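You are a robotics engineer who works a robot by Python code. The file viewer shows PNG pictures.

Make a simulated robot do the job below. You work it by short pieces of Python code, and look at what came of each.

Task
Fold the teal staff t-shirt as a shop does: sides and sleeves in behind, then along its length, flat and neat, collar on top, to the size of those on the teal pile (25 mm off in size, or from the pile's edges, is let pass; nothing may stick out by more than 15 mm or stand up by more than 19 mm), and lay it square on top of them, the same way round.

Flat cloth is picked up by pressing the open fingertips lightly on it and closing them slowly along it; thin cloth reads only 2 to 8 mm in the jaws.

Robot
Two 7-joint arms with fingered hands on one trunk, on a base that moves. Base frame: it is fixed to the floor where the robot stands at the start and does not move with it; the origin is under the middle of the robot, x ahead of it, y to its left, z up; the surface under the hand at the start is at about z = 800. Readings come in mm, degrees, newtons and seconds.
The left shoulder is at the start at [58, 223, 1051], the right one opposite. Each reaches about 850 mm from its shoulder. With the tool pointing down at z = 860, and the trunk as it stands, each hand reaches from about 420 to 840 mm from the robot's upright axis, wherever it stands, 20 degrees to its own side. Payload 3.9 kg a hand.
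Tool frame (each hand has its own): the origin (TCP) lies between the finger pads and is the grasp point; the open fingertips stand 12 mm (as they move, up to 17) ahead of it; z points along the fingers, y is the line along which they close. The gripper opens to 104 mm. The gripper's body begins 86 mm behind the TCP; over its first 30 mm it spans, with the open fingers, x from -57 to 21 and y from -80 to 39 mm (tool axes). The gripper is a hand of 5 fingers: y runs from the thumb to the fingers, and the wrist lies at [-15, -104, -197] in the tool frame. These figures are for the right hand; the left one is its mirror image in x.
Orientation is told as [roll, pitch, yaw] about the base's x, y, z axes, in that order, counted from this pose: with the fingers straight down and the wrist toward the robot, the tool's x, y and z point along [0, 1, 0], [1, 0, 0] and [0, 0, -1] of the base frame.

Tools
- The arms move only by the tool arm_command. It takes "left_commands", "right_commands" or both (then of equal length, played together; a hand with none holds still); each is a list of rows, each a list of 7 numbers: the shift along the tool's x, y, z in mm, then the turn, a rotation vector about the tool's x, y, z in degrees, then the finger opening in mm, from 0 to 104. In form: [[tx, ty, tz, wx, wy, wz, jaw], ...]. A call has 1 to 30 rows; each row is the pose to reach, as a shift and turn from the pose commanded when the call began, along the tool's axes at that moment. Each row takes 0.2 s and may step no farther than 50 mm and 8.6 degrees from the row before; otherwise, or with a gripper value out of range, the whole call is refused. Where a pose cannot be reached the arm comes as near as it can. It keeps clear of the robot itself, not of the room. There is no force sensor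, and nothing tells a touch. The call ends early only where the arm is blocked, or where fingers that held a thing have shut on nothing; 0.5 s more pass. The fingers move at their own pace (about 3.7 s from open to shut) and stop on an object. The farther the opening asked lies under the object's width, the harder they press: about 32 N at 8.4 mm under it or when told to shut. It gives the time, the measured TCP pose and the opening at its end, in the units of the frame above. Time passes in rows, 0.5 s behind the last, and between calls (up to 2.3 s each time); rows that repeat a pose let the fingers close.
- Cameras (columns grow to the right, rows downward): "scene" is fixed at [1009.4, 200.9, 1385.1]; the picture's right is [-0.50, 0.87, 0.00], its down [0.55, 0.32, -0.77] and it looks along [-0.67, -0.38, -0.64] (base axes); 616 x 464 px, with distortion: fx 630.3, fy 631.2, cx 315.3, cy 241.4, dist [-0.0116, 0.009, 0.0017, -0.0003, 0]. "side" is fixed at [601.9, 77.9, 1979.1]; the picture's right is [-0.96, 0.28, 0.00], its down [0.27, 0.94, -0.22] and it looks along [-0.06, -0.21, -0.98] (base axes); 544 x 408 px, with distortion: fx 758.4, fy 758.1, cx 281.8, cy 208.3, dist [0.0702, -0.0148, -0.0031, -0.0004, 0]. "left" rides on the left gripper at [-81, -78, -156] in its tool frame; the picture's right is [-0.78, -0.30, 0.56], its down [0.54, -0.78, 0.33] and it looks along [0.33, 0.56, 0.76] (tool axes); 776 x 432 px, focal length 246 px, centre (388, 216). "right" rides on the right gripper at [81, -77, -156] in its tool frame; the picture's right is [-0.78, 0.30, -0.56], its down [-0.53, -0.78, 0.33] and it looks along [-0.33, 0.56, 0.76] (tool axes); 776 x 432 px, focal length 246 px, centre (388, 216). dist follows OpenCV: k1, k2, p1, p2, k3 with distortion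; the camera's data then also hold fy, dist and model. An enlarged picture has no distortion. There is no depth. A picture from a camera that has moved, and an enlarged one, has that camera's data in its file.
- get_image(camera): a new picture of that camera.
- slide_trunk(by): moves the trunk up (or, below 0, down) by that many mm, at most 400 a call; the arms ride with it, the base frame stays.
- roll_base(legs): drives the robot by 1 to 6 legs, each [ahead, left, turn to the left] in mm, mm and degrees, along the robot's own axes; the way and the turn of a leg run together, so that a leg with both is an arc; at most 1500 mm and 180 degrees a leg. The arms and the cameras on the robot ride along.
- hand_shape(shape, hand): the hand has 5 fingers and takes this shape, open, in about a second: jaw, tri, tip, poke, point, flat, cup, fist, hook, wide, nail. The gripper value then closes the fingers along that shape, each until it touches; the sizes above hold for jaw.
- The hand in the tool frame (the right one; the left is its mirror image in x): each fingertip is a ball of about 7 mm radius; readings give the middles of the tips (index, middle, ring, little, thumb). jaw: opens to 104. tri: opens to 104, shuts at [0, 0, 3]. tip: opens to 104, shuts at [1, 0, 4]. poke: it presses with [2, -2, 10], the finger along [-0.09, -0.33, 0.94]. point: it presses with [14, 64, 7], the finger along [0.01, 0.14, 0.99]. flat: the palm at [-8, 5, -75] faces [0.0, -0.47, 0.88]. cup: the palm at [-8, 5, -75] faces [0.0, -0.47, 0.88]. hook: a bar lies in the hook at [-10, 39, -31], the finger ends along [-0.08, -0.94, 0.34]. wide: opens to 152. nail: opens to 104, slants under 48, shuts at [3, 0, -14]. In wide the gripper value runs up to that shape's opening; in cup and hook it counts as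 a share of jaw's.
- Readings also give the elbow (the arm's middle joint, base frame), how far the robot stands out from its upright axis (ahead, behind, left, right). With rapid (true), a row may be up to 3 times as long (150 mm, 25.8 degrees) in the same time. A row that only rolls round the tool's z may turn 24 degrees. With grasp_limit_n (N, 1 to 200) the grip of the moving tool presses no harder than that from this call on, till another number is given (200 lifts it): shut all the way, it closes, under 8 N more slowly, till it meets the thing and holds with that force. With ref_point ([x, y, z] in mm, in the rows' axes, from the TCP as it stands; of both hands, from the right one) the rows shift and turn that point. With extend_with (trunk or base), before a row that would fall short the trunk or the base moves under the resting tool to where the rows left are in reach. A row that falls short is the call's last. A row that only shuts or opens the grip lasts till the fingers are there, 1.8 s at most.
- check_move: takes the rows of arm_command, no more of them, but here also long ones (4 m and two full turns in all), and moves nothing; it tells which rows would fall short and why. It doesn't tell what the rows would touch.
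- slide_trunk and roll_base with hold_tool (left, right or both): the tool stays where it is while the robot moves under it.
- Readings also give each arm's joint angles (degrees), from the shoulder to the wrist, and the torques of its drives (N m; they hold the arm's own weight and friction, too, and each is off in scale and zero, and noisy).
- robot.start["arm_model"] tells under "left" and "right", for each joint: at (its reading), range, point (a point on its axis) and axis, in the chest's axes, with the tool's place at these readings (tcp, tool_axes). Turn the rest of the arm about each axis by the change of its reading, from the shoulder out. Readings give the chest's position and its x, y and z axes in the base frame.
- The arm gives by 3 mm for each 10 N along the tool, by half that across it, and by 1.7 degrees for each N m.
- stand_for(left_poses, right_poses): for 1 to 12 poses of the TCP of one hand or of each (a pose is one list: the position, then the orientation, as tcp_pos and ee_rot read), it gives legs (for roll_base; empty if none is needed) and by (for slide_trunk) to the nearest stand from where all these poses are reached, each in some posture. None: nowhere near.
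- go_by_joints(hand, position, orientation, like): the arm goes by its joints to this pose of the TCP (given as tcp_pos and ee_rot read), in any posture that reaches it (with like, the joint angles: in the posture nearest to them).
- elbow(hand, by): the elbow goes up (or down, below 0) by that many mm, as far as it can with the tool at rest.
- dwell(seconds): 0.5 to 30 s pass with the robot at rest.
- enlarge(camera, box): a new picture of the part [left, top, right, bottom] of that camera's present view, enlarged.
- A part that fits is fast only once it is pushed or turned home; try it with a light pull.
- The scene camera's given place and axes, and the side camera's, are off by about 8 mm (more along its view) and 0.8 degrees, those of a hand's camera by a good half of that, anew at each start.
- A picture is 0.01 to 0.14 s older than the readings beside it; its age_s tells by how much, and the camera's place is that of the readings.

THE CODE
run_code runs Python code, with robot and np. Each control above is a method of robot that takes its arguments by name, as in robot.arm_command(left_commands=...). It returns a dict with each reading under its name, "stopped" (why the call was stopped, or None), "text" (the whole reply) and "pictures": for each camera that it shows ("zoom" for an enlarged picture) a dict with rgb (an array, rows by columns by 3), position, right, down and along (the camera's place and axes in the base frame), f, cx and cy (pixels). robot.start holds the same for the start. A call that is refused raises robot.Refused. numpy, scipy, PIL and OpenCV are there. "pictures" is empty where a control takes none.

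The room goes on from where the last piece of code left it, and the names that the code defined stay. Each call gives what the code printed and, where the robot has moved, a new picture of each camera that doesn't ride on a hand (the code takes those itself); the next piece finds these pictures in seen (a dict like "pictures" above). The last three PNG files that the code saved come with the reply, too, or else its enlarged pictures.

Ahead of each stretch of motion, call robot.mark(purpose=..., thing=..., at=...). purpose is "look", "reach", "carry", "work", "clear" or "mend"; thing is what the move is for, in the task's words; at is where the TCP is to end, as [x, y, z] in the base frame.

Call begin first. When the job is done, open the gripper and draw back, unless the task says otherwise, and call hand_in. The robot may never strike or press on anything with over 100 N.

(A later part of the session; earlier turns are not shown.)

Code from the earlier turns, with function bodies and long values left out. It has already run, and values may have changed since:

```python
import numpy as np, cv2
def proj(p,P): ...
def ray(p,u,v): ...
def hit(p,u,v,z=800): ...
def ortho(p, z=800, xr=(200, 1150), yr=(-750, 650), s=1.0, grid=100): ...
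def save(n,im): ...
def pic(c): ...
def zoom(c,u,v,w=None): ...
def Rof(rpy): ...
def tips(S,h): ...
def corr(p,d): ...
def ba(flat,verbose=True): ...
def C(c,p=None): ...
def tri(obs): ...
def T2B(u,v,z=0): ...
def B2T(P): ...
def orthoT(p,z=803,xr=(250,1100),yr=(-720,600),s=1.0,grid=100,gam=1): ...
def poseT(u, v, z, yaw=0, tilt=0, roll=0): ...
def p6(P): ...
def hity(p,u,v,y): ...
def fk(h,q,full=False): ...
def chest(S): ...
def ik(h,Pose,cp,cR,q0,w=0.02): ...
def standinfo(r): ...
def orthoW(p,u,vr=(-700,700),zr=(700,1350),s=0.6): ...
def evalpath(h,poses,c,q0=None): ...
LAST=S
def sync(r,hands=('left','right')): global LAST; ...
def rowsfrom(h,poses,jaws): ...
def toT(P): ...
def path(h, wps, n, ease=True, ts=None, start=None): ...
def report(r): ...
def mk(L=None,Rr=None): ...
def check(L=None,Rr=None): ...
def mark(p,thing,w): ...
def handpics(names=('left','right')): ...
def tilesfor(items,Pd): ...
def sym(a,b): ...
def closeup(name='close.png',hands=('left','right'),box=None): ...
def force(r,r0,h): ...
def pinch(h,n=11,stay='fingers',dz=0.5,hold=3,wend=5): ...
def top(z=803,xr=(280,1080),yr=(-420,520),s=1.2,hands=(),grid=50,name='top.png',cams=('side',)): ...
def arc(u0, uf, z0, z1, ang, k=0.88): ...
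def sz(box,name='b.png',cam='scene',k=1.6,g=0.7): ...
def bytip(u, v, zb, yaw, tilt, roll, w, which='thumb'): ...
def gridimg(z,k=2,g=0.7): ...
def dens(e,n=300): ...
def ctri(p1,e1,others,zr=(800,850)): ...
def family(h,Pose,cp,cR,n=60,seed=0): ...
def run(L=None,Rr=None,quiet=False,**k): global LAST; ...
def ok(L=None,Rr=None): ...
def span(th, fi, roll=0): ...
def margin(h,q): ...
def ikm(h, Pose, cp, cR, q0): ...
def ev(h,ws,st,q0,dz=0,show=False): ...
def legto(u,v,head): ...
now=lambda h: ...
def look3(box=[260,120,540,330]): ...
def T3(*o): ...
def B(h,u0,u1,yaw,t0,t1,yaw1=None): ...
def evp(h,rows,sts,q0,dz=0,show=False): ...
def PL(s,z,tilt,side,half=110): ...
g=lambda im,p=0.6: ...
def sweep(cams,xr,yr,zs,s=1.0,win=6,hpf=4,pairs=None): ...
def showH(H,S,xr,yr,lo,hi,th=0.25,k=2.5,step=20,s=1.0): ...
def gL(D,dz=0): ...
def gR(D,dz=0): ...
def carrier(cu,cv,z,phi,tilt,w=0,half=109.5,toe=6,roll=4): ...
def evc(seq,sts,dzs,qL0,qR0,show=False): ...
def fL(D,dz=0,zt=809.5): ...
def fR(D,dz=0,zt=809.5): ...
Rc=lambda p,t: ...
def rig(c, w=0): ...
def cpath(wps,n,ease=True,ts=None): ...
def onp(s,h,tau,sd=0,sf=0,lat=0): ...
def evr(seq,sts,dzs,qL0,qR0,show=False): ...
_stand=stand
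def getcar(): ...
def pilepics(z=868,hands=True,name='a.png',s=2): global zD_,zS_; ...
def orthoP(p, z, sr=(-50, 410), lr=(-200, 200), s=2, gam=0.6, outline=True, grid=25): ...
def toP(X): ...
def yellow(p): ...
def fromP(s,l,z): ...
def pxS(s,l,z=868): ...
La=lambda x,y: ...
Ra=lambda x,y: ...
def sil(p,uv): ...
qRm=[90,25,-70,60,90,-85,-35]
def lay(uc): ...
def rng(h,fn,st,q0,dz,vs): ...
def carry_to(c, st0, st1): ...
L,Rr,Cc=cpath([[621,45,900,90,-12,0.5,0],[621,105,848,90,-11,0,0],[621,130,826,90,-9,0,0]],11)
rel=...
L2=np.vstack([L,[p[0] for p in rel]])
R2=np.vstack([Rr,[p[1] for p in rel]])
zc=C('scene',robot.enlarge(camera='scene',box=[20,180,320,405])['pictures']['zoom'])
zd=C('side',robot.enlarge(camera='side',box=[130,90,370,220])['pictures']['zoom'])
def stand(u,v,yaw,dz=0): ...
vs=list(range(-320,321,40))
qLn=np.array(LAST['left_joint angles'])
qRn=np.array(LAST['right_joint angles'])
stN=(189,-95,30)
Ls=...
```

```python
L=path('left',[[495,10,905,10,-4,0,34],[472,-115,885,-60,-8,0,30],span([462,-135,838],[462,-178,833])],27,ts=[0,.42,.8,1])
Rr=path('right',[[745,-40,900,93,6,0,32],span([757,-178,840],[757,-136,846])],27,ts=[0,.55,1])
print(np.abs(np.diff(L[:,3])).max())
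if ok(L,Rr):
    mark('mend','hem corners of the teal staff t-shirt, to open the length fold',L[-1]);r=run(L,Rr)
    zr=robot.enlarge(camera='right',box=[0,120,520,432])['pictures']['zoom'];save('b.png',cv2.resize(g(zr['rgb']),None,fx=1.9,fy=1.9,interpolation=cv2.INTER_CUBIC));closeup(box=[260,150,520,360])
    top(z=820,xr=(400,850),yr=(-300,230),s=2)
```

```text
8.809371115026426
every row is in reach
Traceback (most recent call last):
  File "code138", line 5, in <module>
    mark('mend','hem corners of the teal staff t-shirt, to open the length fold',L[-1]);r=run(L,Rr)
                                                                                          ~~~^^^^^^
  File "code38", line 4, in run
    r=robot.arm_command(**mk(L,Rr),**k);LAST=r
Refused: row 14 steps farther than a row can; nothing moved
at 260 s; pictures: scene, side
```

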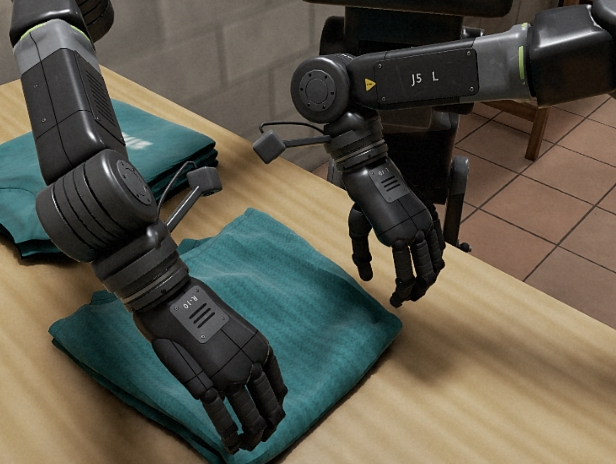

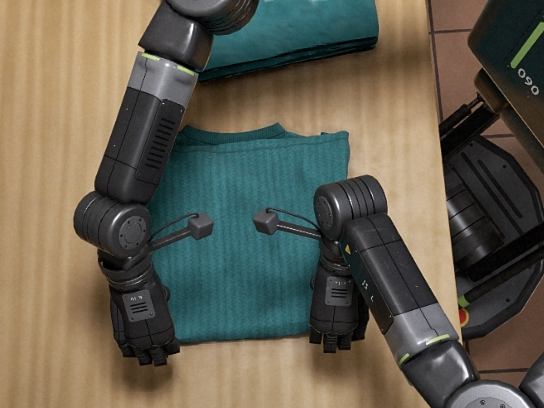

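```python
L=path('left',[[495,10,905,10,-4,0,34],[472,-115,885,-60,-8,0,30],span([462,-135,838],[462,-178,833])],29,ts=[0,.42,.8,1])
Rr=path('right',[[745,-40,900,93,6,0,32],span([757,-178,840],[757,-136,846])],29,ts=[0,.55,1])
r=run(L,Rr)
zr=robot.enlarge(camera='right',box=[0,120,520,432])['pictures']['zoom'];save('b.png',cv2.resize(g(zr['rgb']),None,fx=1.9,fy=1.9,interpolation=cv2.INTER_CUBIC));closeup(box=[260,150,520,360])
top(z=820,xr=(400,850),yr=(-300,230),s=2)
```

```text
t 266.8 stopped None base [189.2 -94.9] 29.9 chest [139.2, -143.9, 1254.2]
left meas [ 462.  -155.1  845.4  -89.9   -5.7    0.2] cmd [ 462.  -156.8  845.8  -90.    -5.7    0. ] w 29.5 
   tipbottom [832.8 831.7 836.  847.8 837.3] tq [9.81, -4.79, 9.51, 1.94, 0.2, 0.73, 0.09] q [  64.   -5. -103.   92.   75.  -52.  -23.]
right meas [ 756.8 -155.3  853.2   90.2    9.1    0. ] cmd [ 757.  -157.5  853.3   90.     9.1    0. ] w 28.3 
   tipbottom [845.5 845.1 849.5 862.  839.5] tq [12.26, 5.58, 6.36, 1.72, 0.61, -0.03, 0.18] q [ 55.  65. -81.  79. 130. -41. -78.]
at 267 s; pictures: scene, side, b.png, close.png, top.png
```

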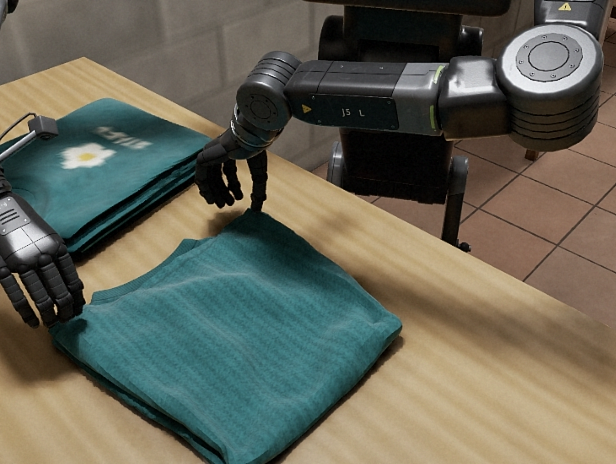

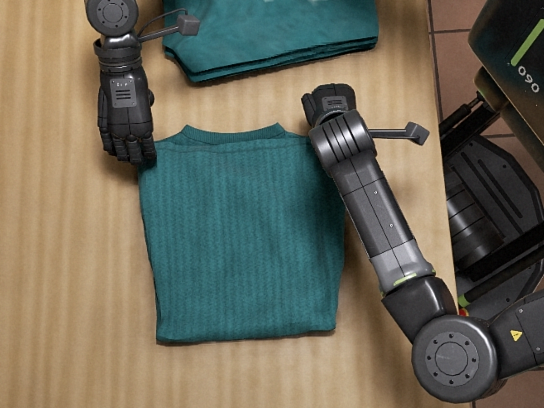

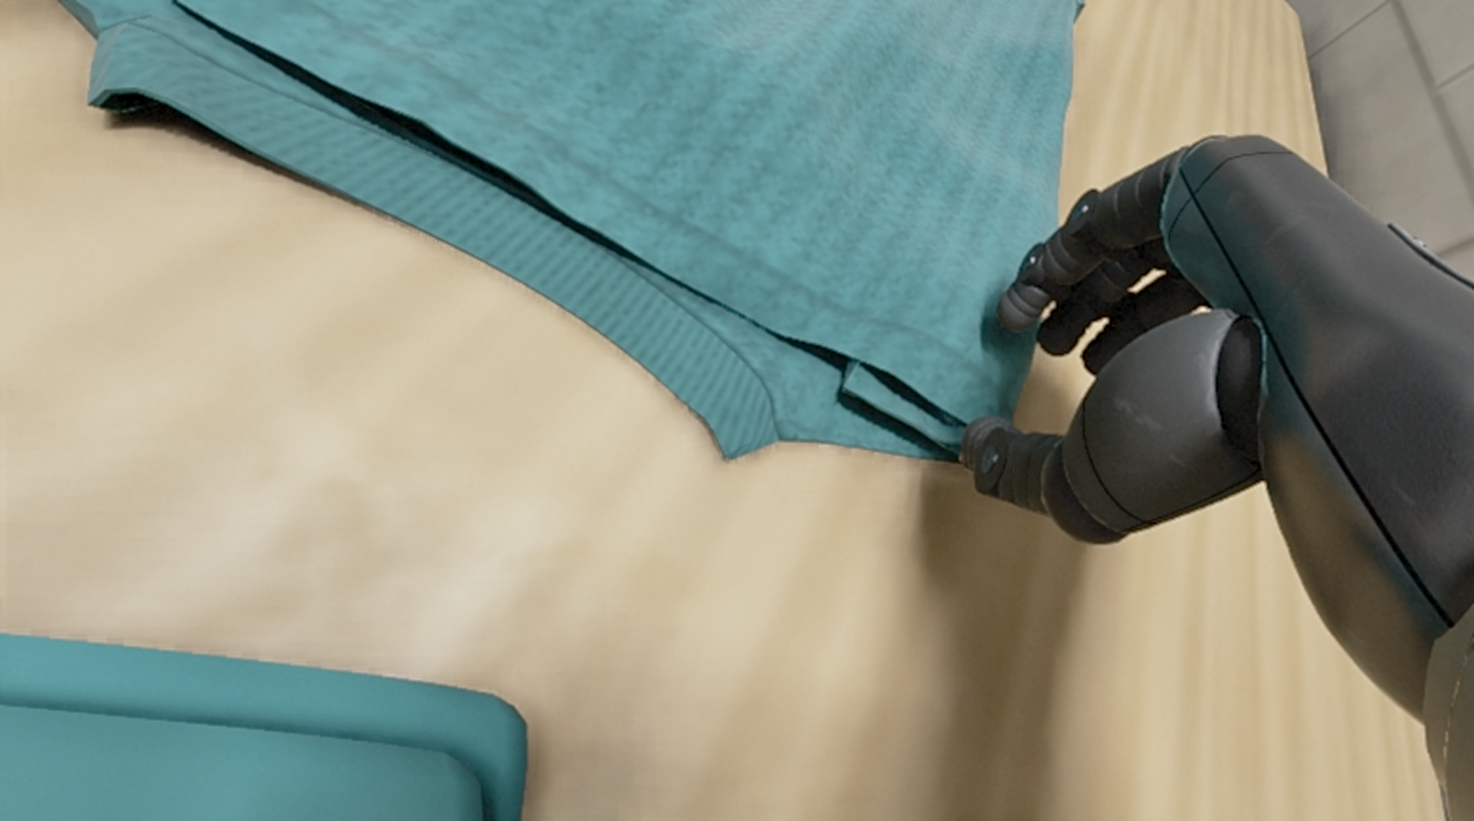

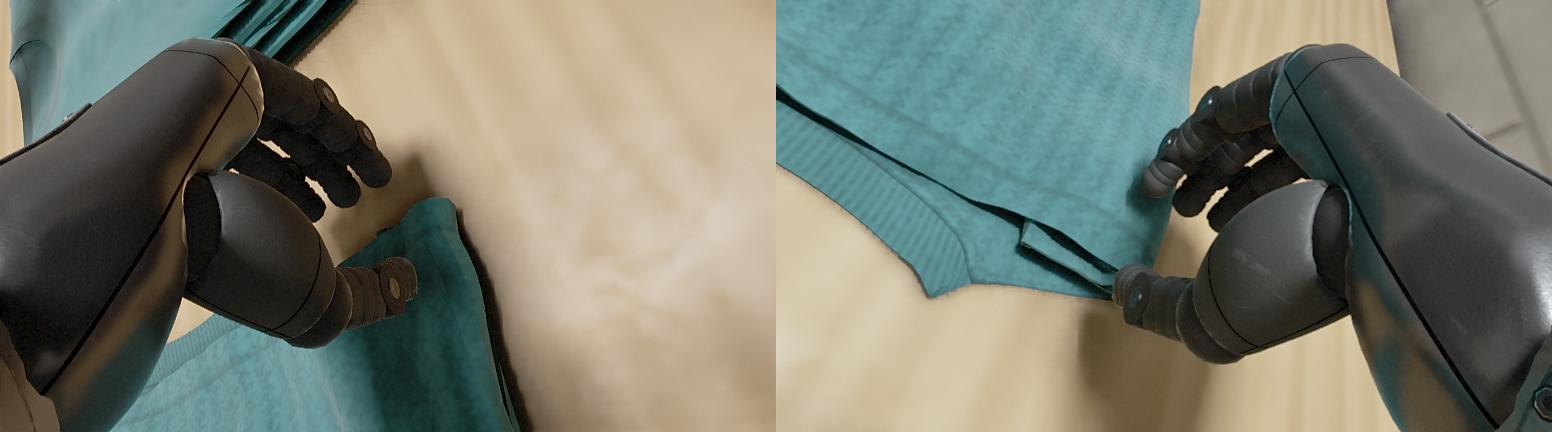

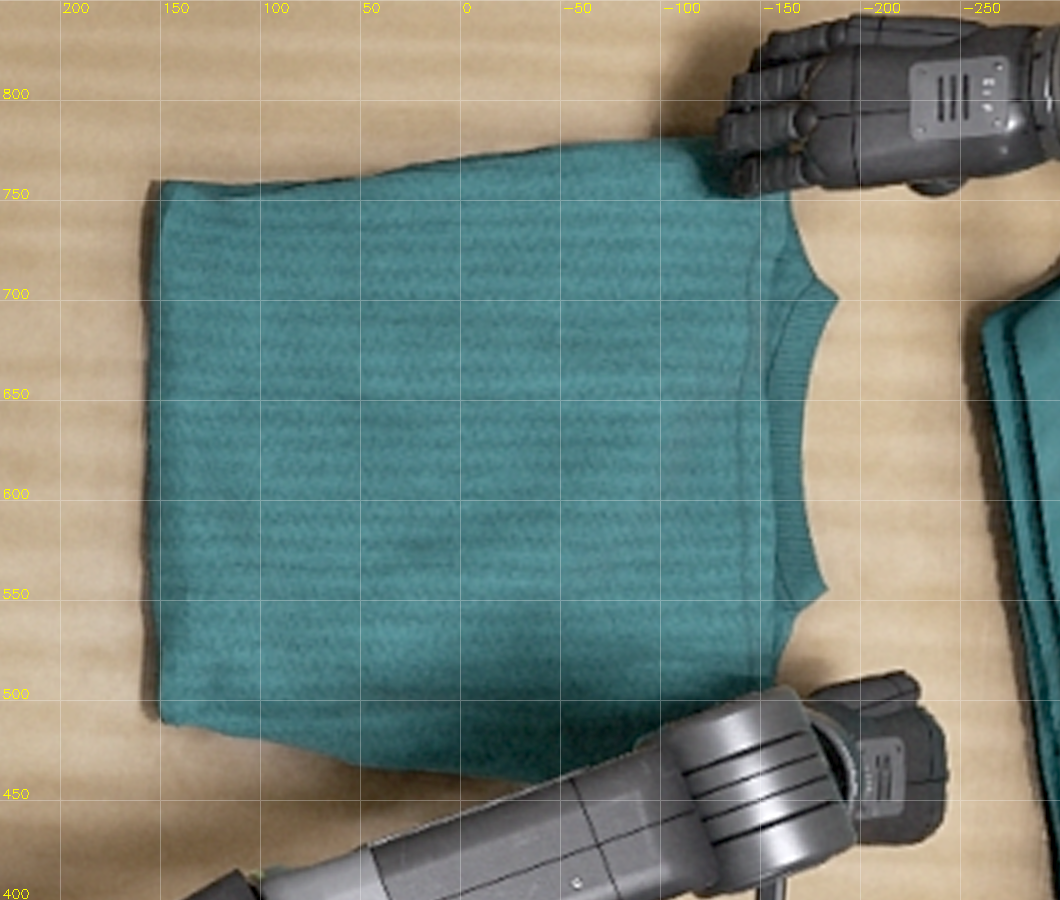

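```python
def uL(D,dz=0): f=(42-D)/20;return span([461,-138,810+dz],[461,-138-D,802.5+2.5*f+dz])
def uR(D,dz=0): f=(41-D)/19;return span([753,-140-D,805+3*f+dz],[753,-140,813+dz])
L=[uL(42,18),uL(42,7),uL(42,1),uL(41)]+[uL(D) for D in np.linspace(41,22,6)[1:]]
Rr=[uR(41,20),uR(41,8),uR(41,1),uR(40)]+[uR(D) for D in np.linspace(40,22,6)[1:]]
for w in(3,0,0,0):
    L.append(uL(22)[:6]+[w]);Rr.append(uR(22)[:6]+[w])
L,Rr=np.array(L),np.array(Rr);print(L[-1].round(1),Rr[-1].round(1))
if ok(L,Rr):
    r=run(L,Rr,grasp_limit_n=12);closeup(name='a.png',box=[260,150,520,360])
    if min(r['left_gripper_width'],r['right_gripper_width'])>1.5:
        a_,b_=L[-1],Rr[-1]
        r=run(path('left',[[461,-128,865,-90,-8,0,0]],4),path('right',[[753,-130,868,90,8,0,0]],4));closeup(box=[220,130,560,380])
```

```text
[ 461.  -149.6  817.8  -90.   -11.1    0.     0. ] [ 753.  -151.8  820.8   90.    14.5    0.     0. ]
every row is in reach
t 270.3 stopped None base [189.2 -94.9] 29.9 chest [139.1, -143.9, 1253.1]
left meas [ 460.4 -148.3  817.9  -90.   -11.     0. ] cmd [ 461.  -149.6  817.8  -90.   -11.1    0. ] w 6.5 
   tipbottom [805.6 806.1 810.  821.5 810.8] tq [9.16, -6.71, 8.02, 3.0, 0.23, 0.58, 0.08] q [ 51.  -5. -93.  88.  62. -66. -28.]
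right meas [ 753.5 -149.7  820.7   90.2   14.6    0. ] cmd [ 753.  -151.8  820.8   90.    14.5    0. ] w 6.5 
   tipbottom [811.5 812.7 815.  827.  811.3] tq [12.07, 7.74, 5.4, 1.71, 0.45, -0.13, 0.23] q [ 46.  62. -75.  73. 140. -41. -91.]
t 272.2 stopped None base [189.2 -94.9] 29.9 chest [139.2, -143.8, 1253.9]
left meas [ 460.9 -126.7  864.9  -89.9   -8.     0. ] cmd [ 461. -128.  865.  -90.   -8.    0.] w 5.9 
   tipbottom [853.  853.6 857.4 869.  857.6] tq [9.67, -6.65, 8.41, 2.65, 0.33, 0.55, 0.08] q [ 54.  -0. -88.  96.  67. -69. -27.]
right meas [ 753.3 -128.4  868.2   90.     8.1   -0.3] cmd [ 753. -130.  868.   90.    8.    0.] w 1.6 
   tipbottom [858.1 858.5 861.9 873.7 858.4] tq [12.51, 5.46, 6.66, 1.56, 0.58, 0.17, 0.19] q [ 60.  64. -85.  83. 125. -38. -69.]
at 272 s; pictures: scene, side, a.png, close.png
```

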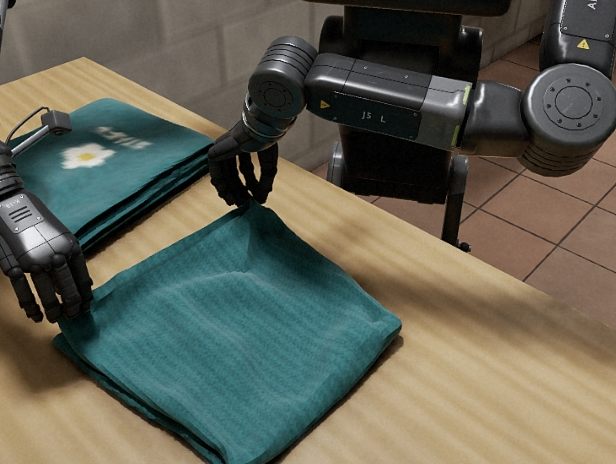

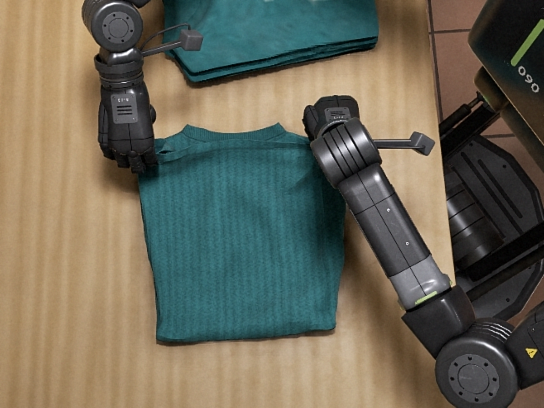

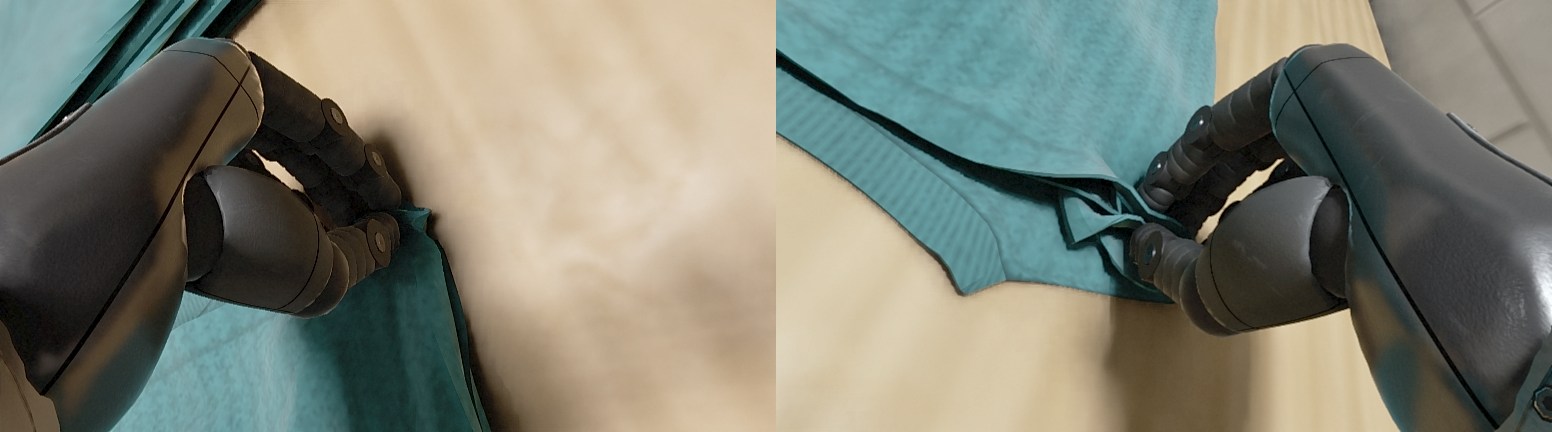

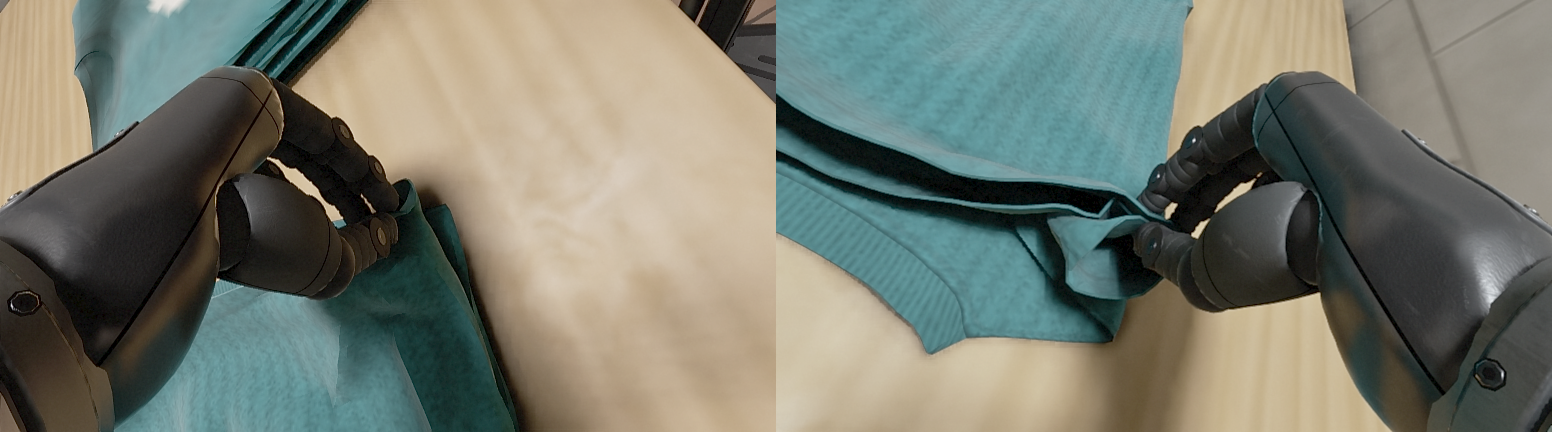

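```python
L=path('left',[[463,-70,925,-90,-5,0,0],[464,0,982,-90,0,0,0]],8);Rr=path('right',[[752,-72,928,90,5,0,0],[751,-2,984,90,2,0,0]],8)
if ok(L,Rr):
    r=run(L,Rr,quiet=True);print(r['left_gripper_width'],r['right_gripper_width'],r['stopped'])
    if min(r['left_gripper_width'],r['right_gripper_width'])>0.9 and not r['stopped']:
        r=robot.roll_base(legs=[legto(187,222,29.9)]);sync(r)
    report(r);closeup(box=[130,0,650,432]);top(z=812,xr=(400,850),yr=(-250,260),s=2.2)
```

```text
every row is in reach
5.9 1.6 None
t 277.3 stopped None base [190.5 220.8] 29.7 chest [207.3, 165.4, 1253.0]
left meas [461.7 316.4 982.1 -89.9   0.1   0. ] cmd [461.7 316.4 982.1 -89.9   0.1   0. ] w 5.9 
   tipbottom [971.4 972.2 975.5 987.3 974.2] tq [11.52, -1.67, 8.81, 2.04, 0.34, 0.76, 0.13] q [ 61.  21. -72. 110.  89. -76. -37.]
right meas [748.8 315.  983.7  89.8   2.    0. ] cmd [748.8 315.  983.7  89.8   2.    0. ] w 1.6 
   tipbottom [972.8 973.3 977.1 988.6 974.5] tq [16.07, 0.95, 7.0, 1.4, 0.24, 0.68, 0.25] q [ 83.  50. -92.  86. 106. -47. -33.]
at 278 s; pictures: scene, side, close.png, top.png
```

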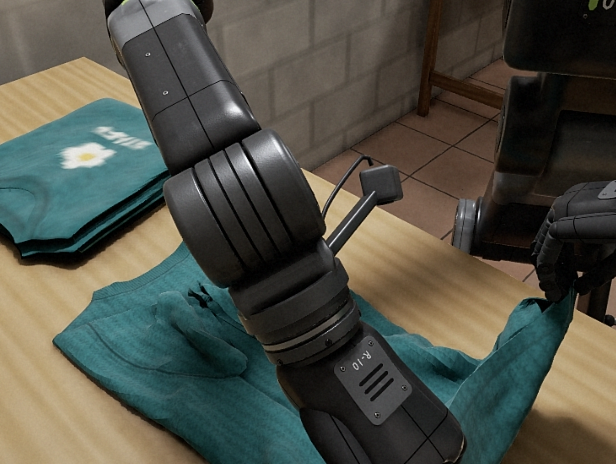

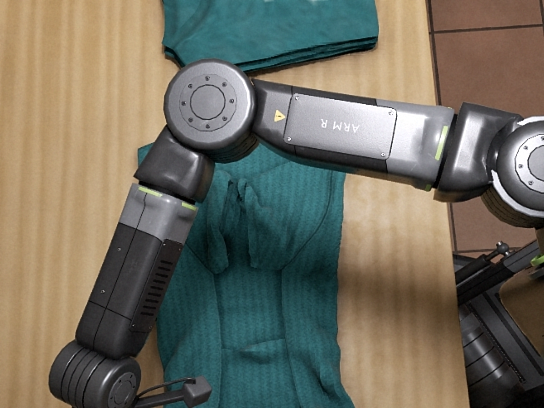

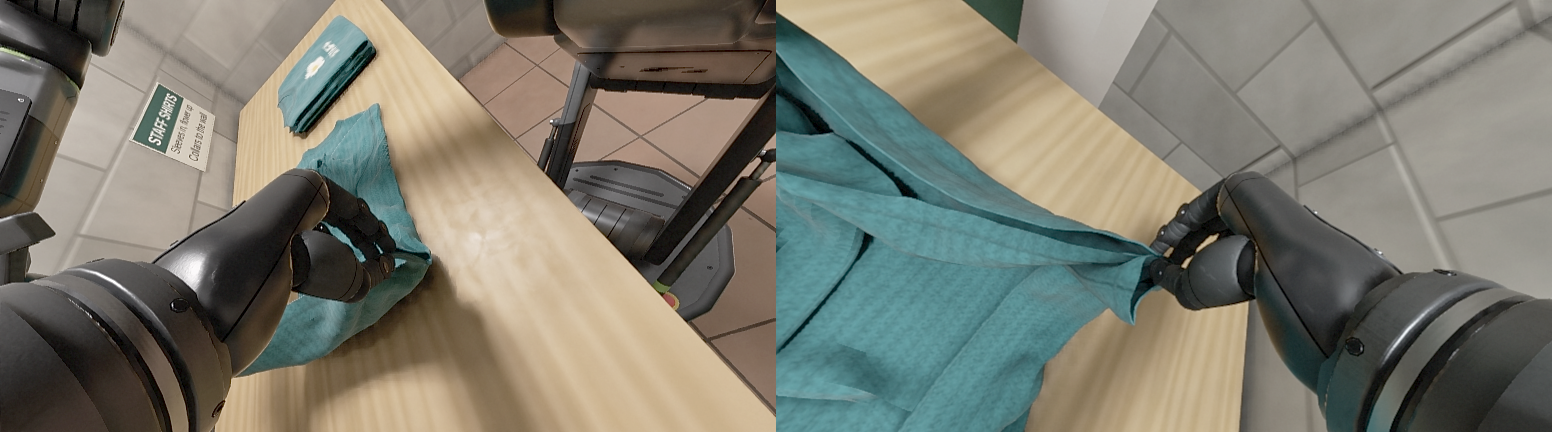

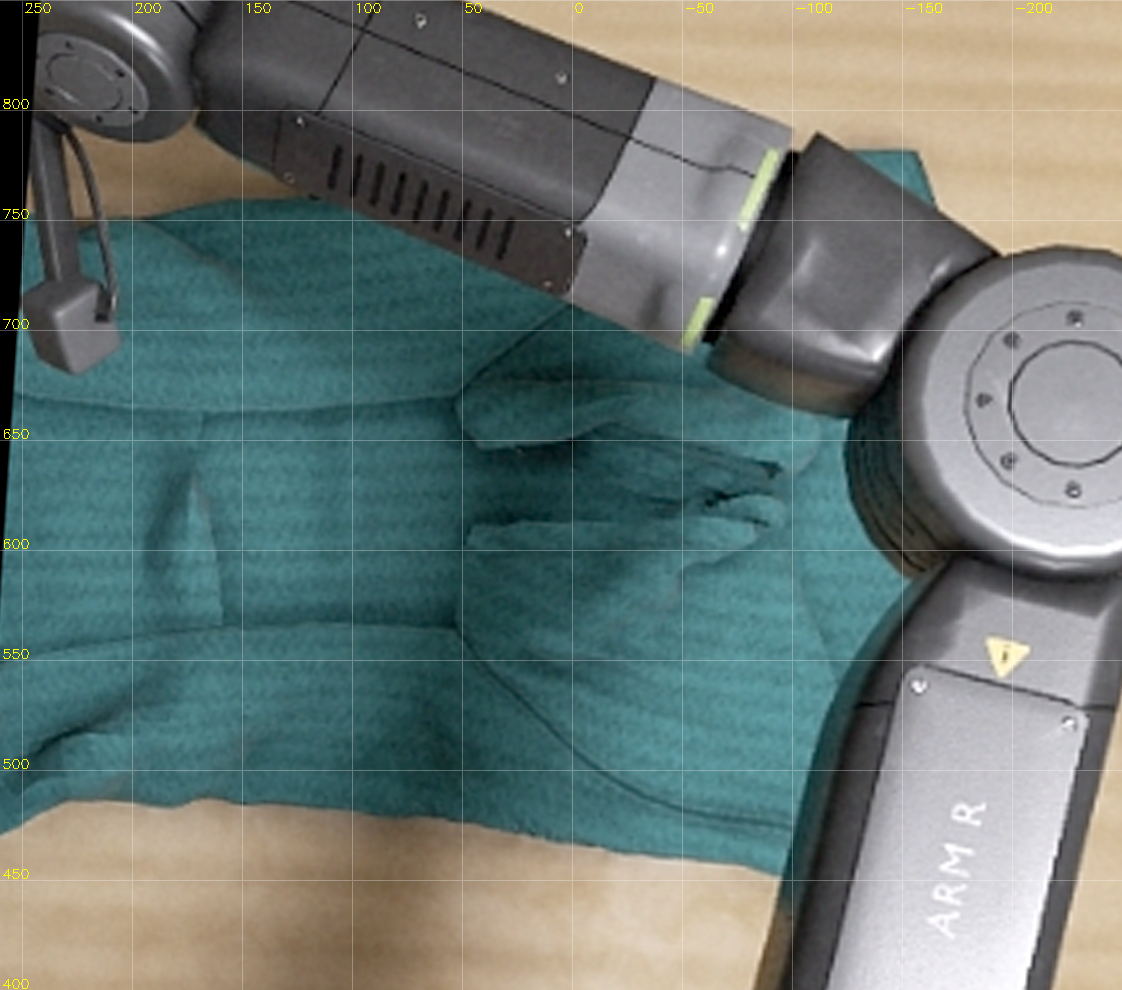

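```python
L=path('left',[[464,390,895,-90,12,0,0],[465,440,845,-90,22,0,0],[465,462,823,-90,25,0,0]],11);Rr=path('right',[[750,388,897,90,-6,0,0],[751,436,847,90,-12,0,0],[751,458,823,90,-14,0,0]],11)
L2=path('left',[[465,474,824,-90,18,0,16],[465,492,830,-90,10,0,28],[468,500,880,-90,0,0,30]],7,start=L[-1],ease=False,ts=[0,.3,.6,1]);R2=path('right',[[751,469,824,90,-9,0,16],[751,486,830,90,-3,0,28],[748,492,880,90,3,0,30]],7,start=Rr[-1],ease=False,ts=[0,.3,.6,1])
L,Rr=np.vstack([L,L2]),np.vstack([Rr,R2])
if ok(L,Rr):
    r=run(L,Rr);hp=handpics();top(z=812,xr=(400,850),yr=(-250,260),s=2.2)
```

```text
every row is in reach
t 282.6 stopped None base [190.5 220.7] 29.7 chest [207.4, 167.0, 1252.9]
left meas [468.  499.3 880.3 -90.    0.1  -0.1] cmd [468. 500. 880. -90.  -0.   0.] w 30.8 
   tipbottom [869.3 869.2 873.3 885.4 871. ] tq [11.87, 3.61, 9.23, 2.4, 0.59, 0.12, 0.12] q [ 53.  37. -67.  92.  96. -78. -75.]
right meas [748.2 491.6 879.5  90.    2.8   0.1] cmd [748. 492. 880.  90.   3.   0.] w 28.1 
   tipbottom [869.5 869.5 873.5 885.4 868.2] tq [19.74, -0.26, 5.02, 1.88, 0.37, 0.51, 0.21] q [ 72.  15. -90.  46. 108. -42. -43.]
at 283 s; pictures: scene, side, left.png, right.png, top.png
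```

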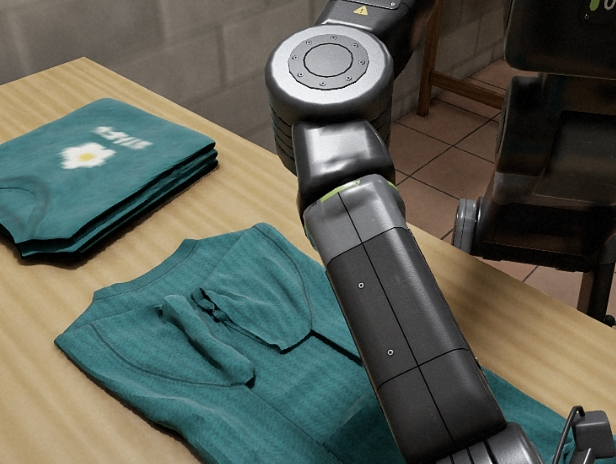

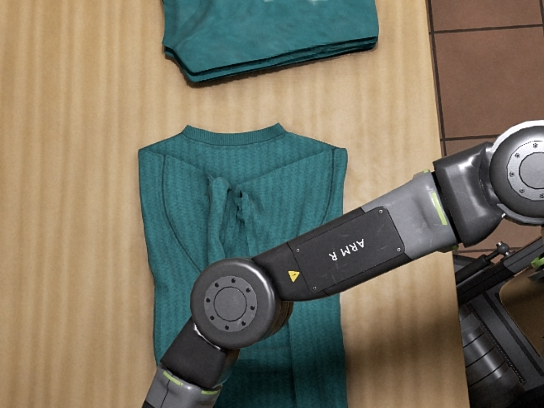

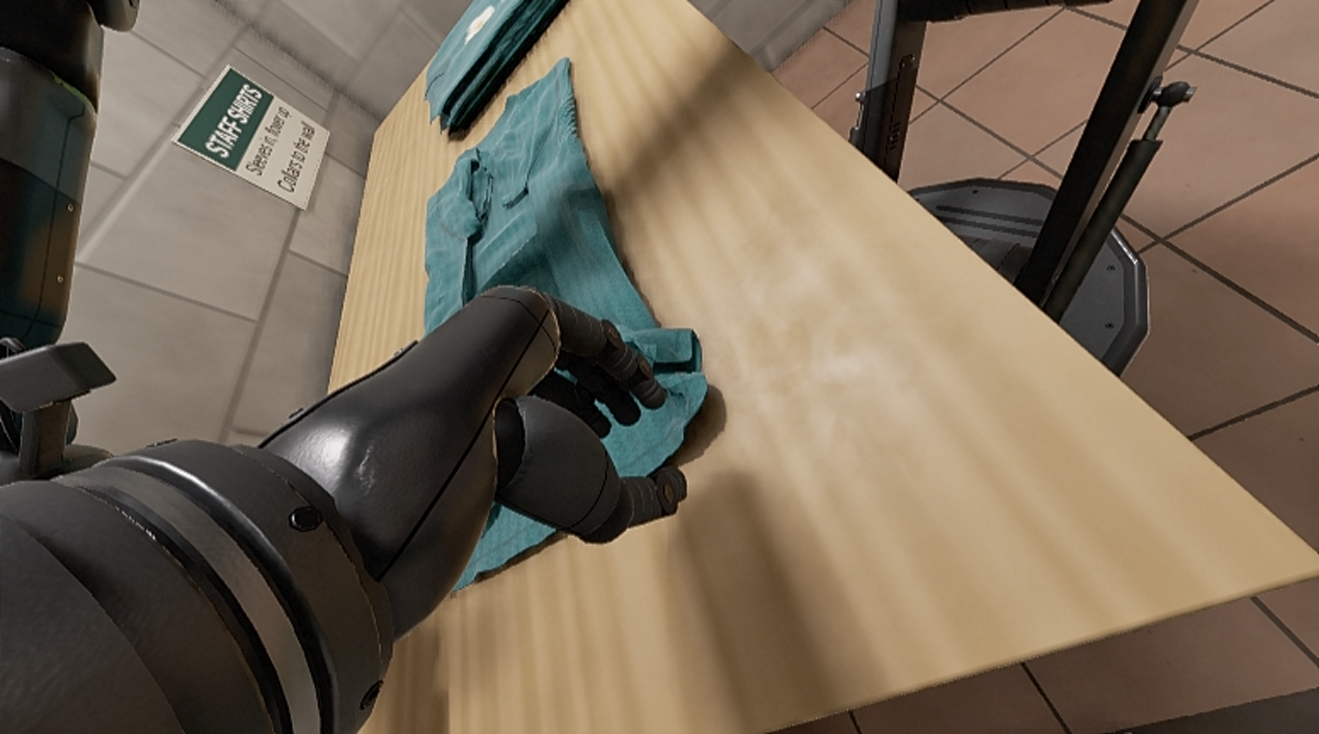

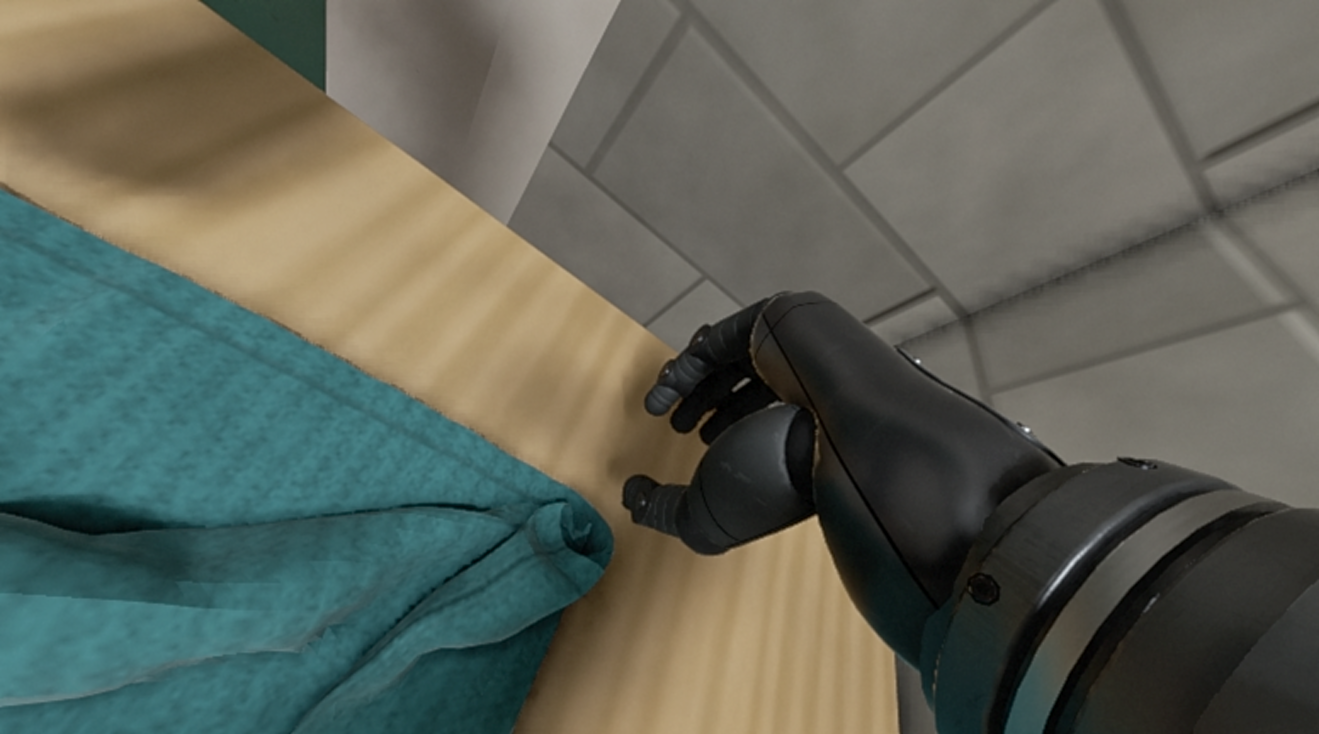

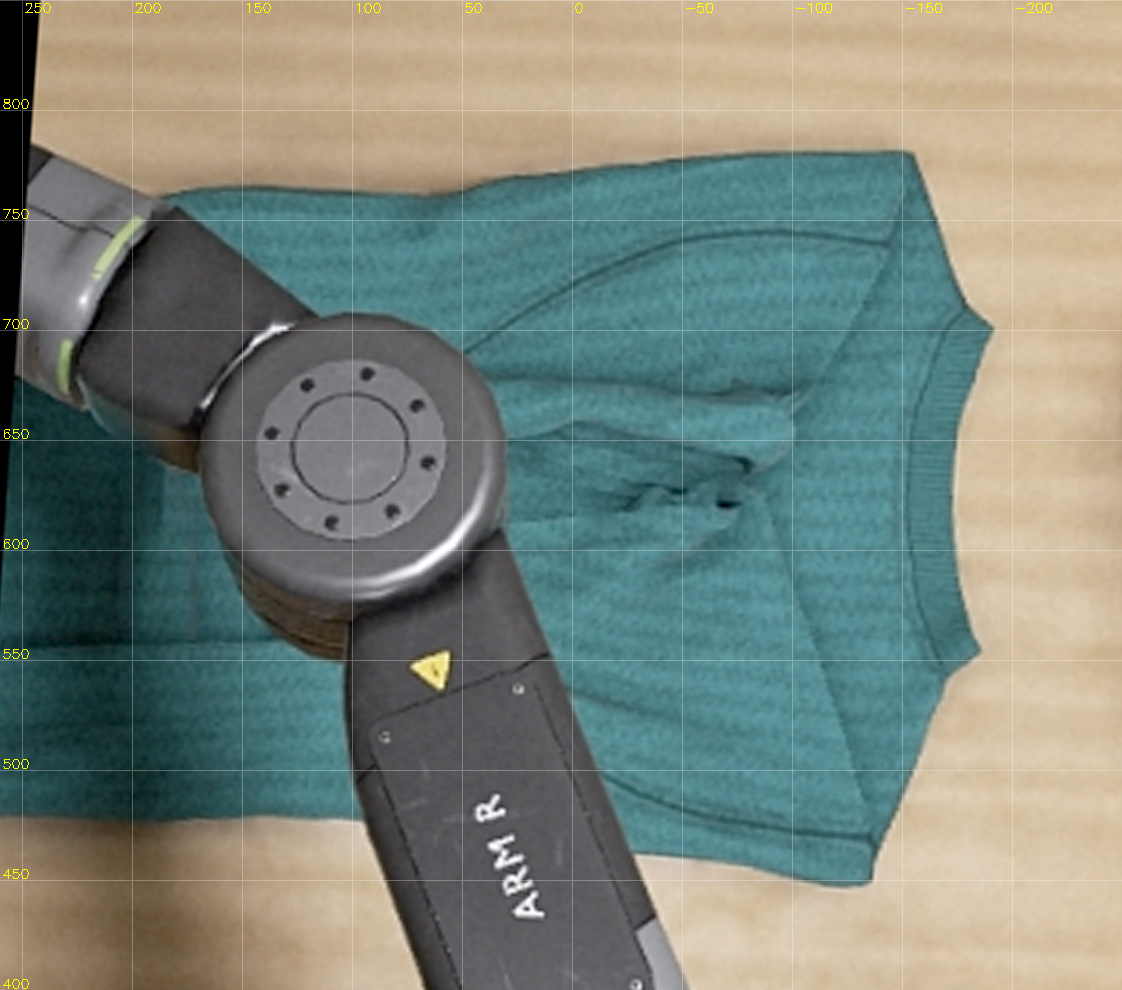

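```python
pL,pR,pS=C('left'),C('right'),C('scene')
save('a.png',np.hstack([orthoT(q,z=808,xr=(400,850),yr=(200,520),s=1.7,grid=50,gam=0.6) for q in(pL,pR,pS)]))
closeup(box=[230,150,500,400])
sz([40,200,340,425])
```

```text
at 283 s; pictures: a.png, close.png, b.png
```

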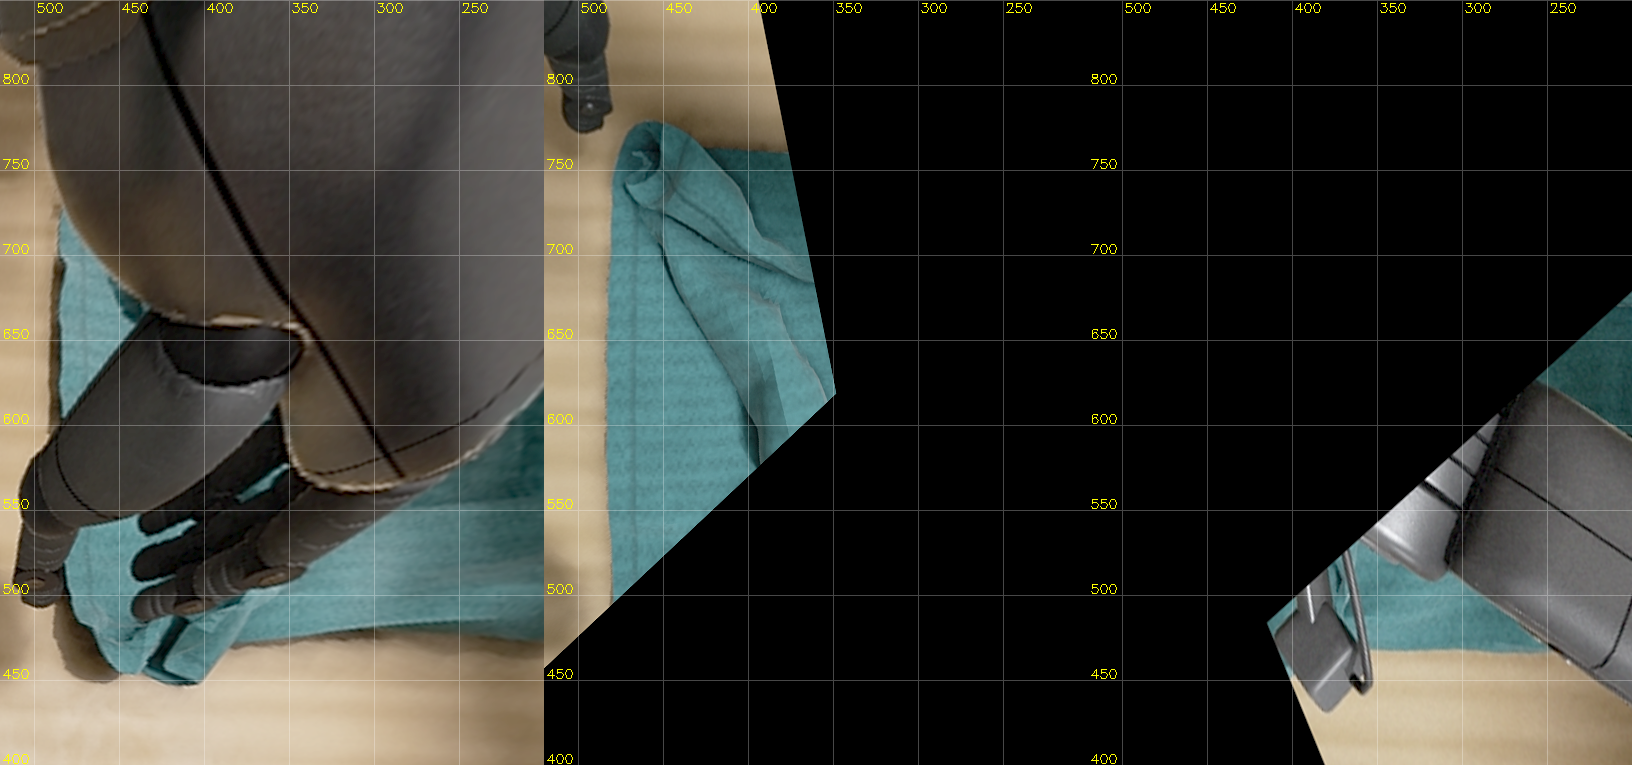

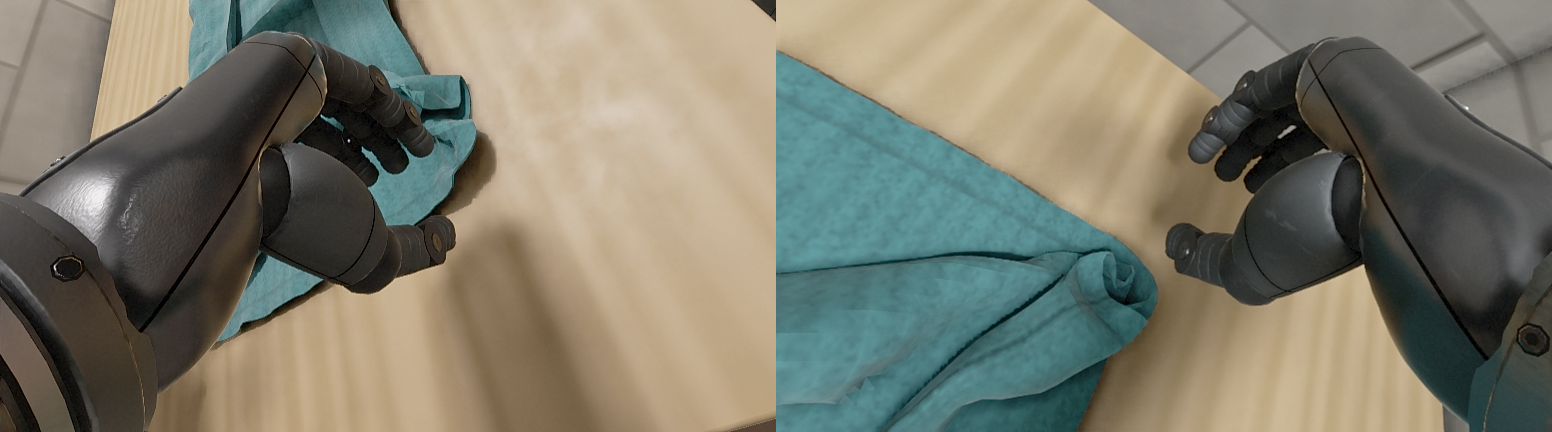

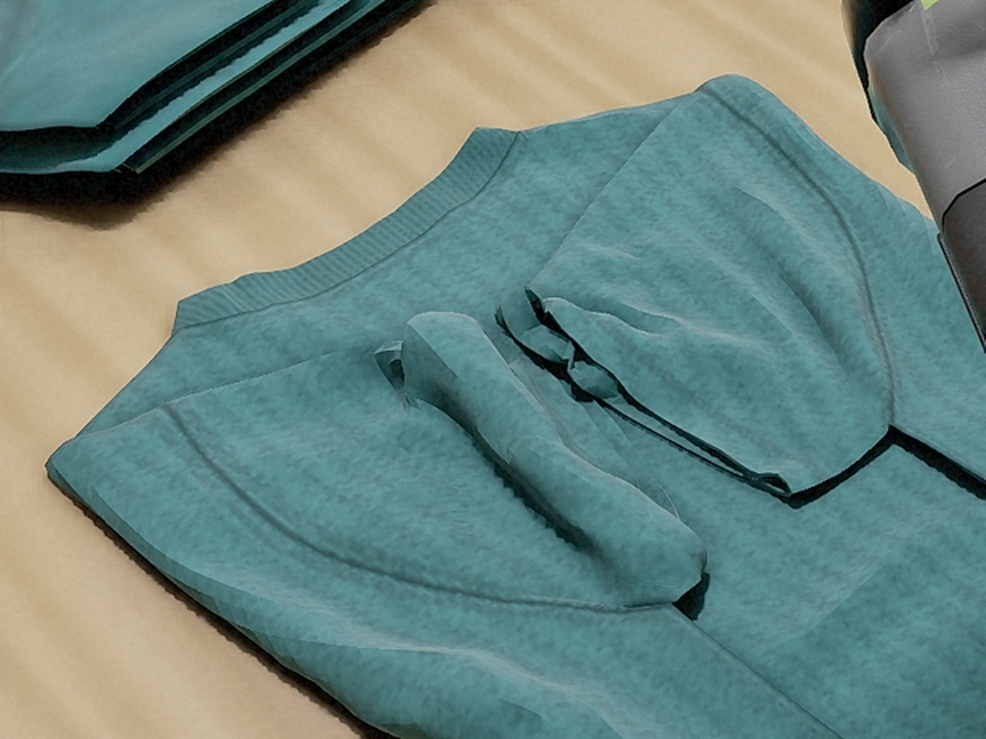

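```python
Rr=path('right',[[745,430,925,90,0,0,34],[742,335,935,88,-5,0,36]],7)
if ok(None,Rr):
    mark('mend','turned-back hem of the teal staff t-shirt',Rr[-1]);r=run(None,Rr)
    zr=C('right',robot.enlarge(camera='right',box=[0,130,540,432])['pictures']['zoom'])
    save('a.png',orthoT(zr,z=810,xr=(420,820),yr=(190,520),s=2.6,grid=25,gam=0.6));save('b.png',cv2.resize(g(zr['rgb']),None,fx=1.9,fy=1.9,interpolation=cv2.INTER_CUBIC))
```

```text
every row is in reach
t 284.6 stopped None base [190.5 220.7] 29.7 chest [207.2, 166.3, 1253.7]
left meas [468.3 498.6 880.1 -90.    0.1  -0.2] cmd [468. 500. 880. -90.  -0.   0.] w 30.8 
   tipbottom [869.2 869.  873.  885.1 870.8] tq [11.88, 2.8, 8.65, 2.3, 0.61, 0.16, 0.05] q [ 53.  36. -67.  92.  96. -78. -75.]
right meas [742.1 333.7 935.1  87.9  -5.1   0. ] cmd [742. 335. 935.  88.  -5.   0.] w 34.0 
   tipbottom [921.4 922.  925.4 938.1 927.6] tq [17.1, -0.04, 6.74, 0.92, 0.3, 0.44, 0.2] q [ 82.  42. -97.  81.  99. -47. -25.]
at 285 s; pictures: scene, side, a.png, b.png
```

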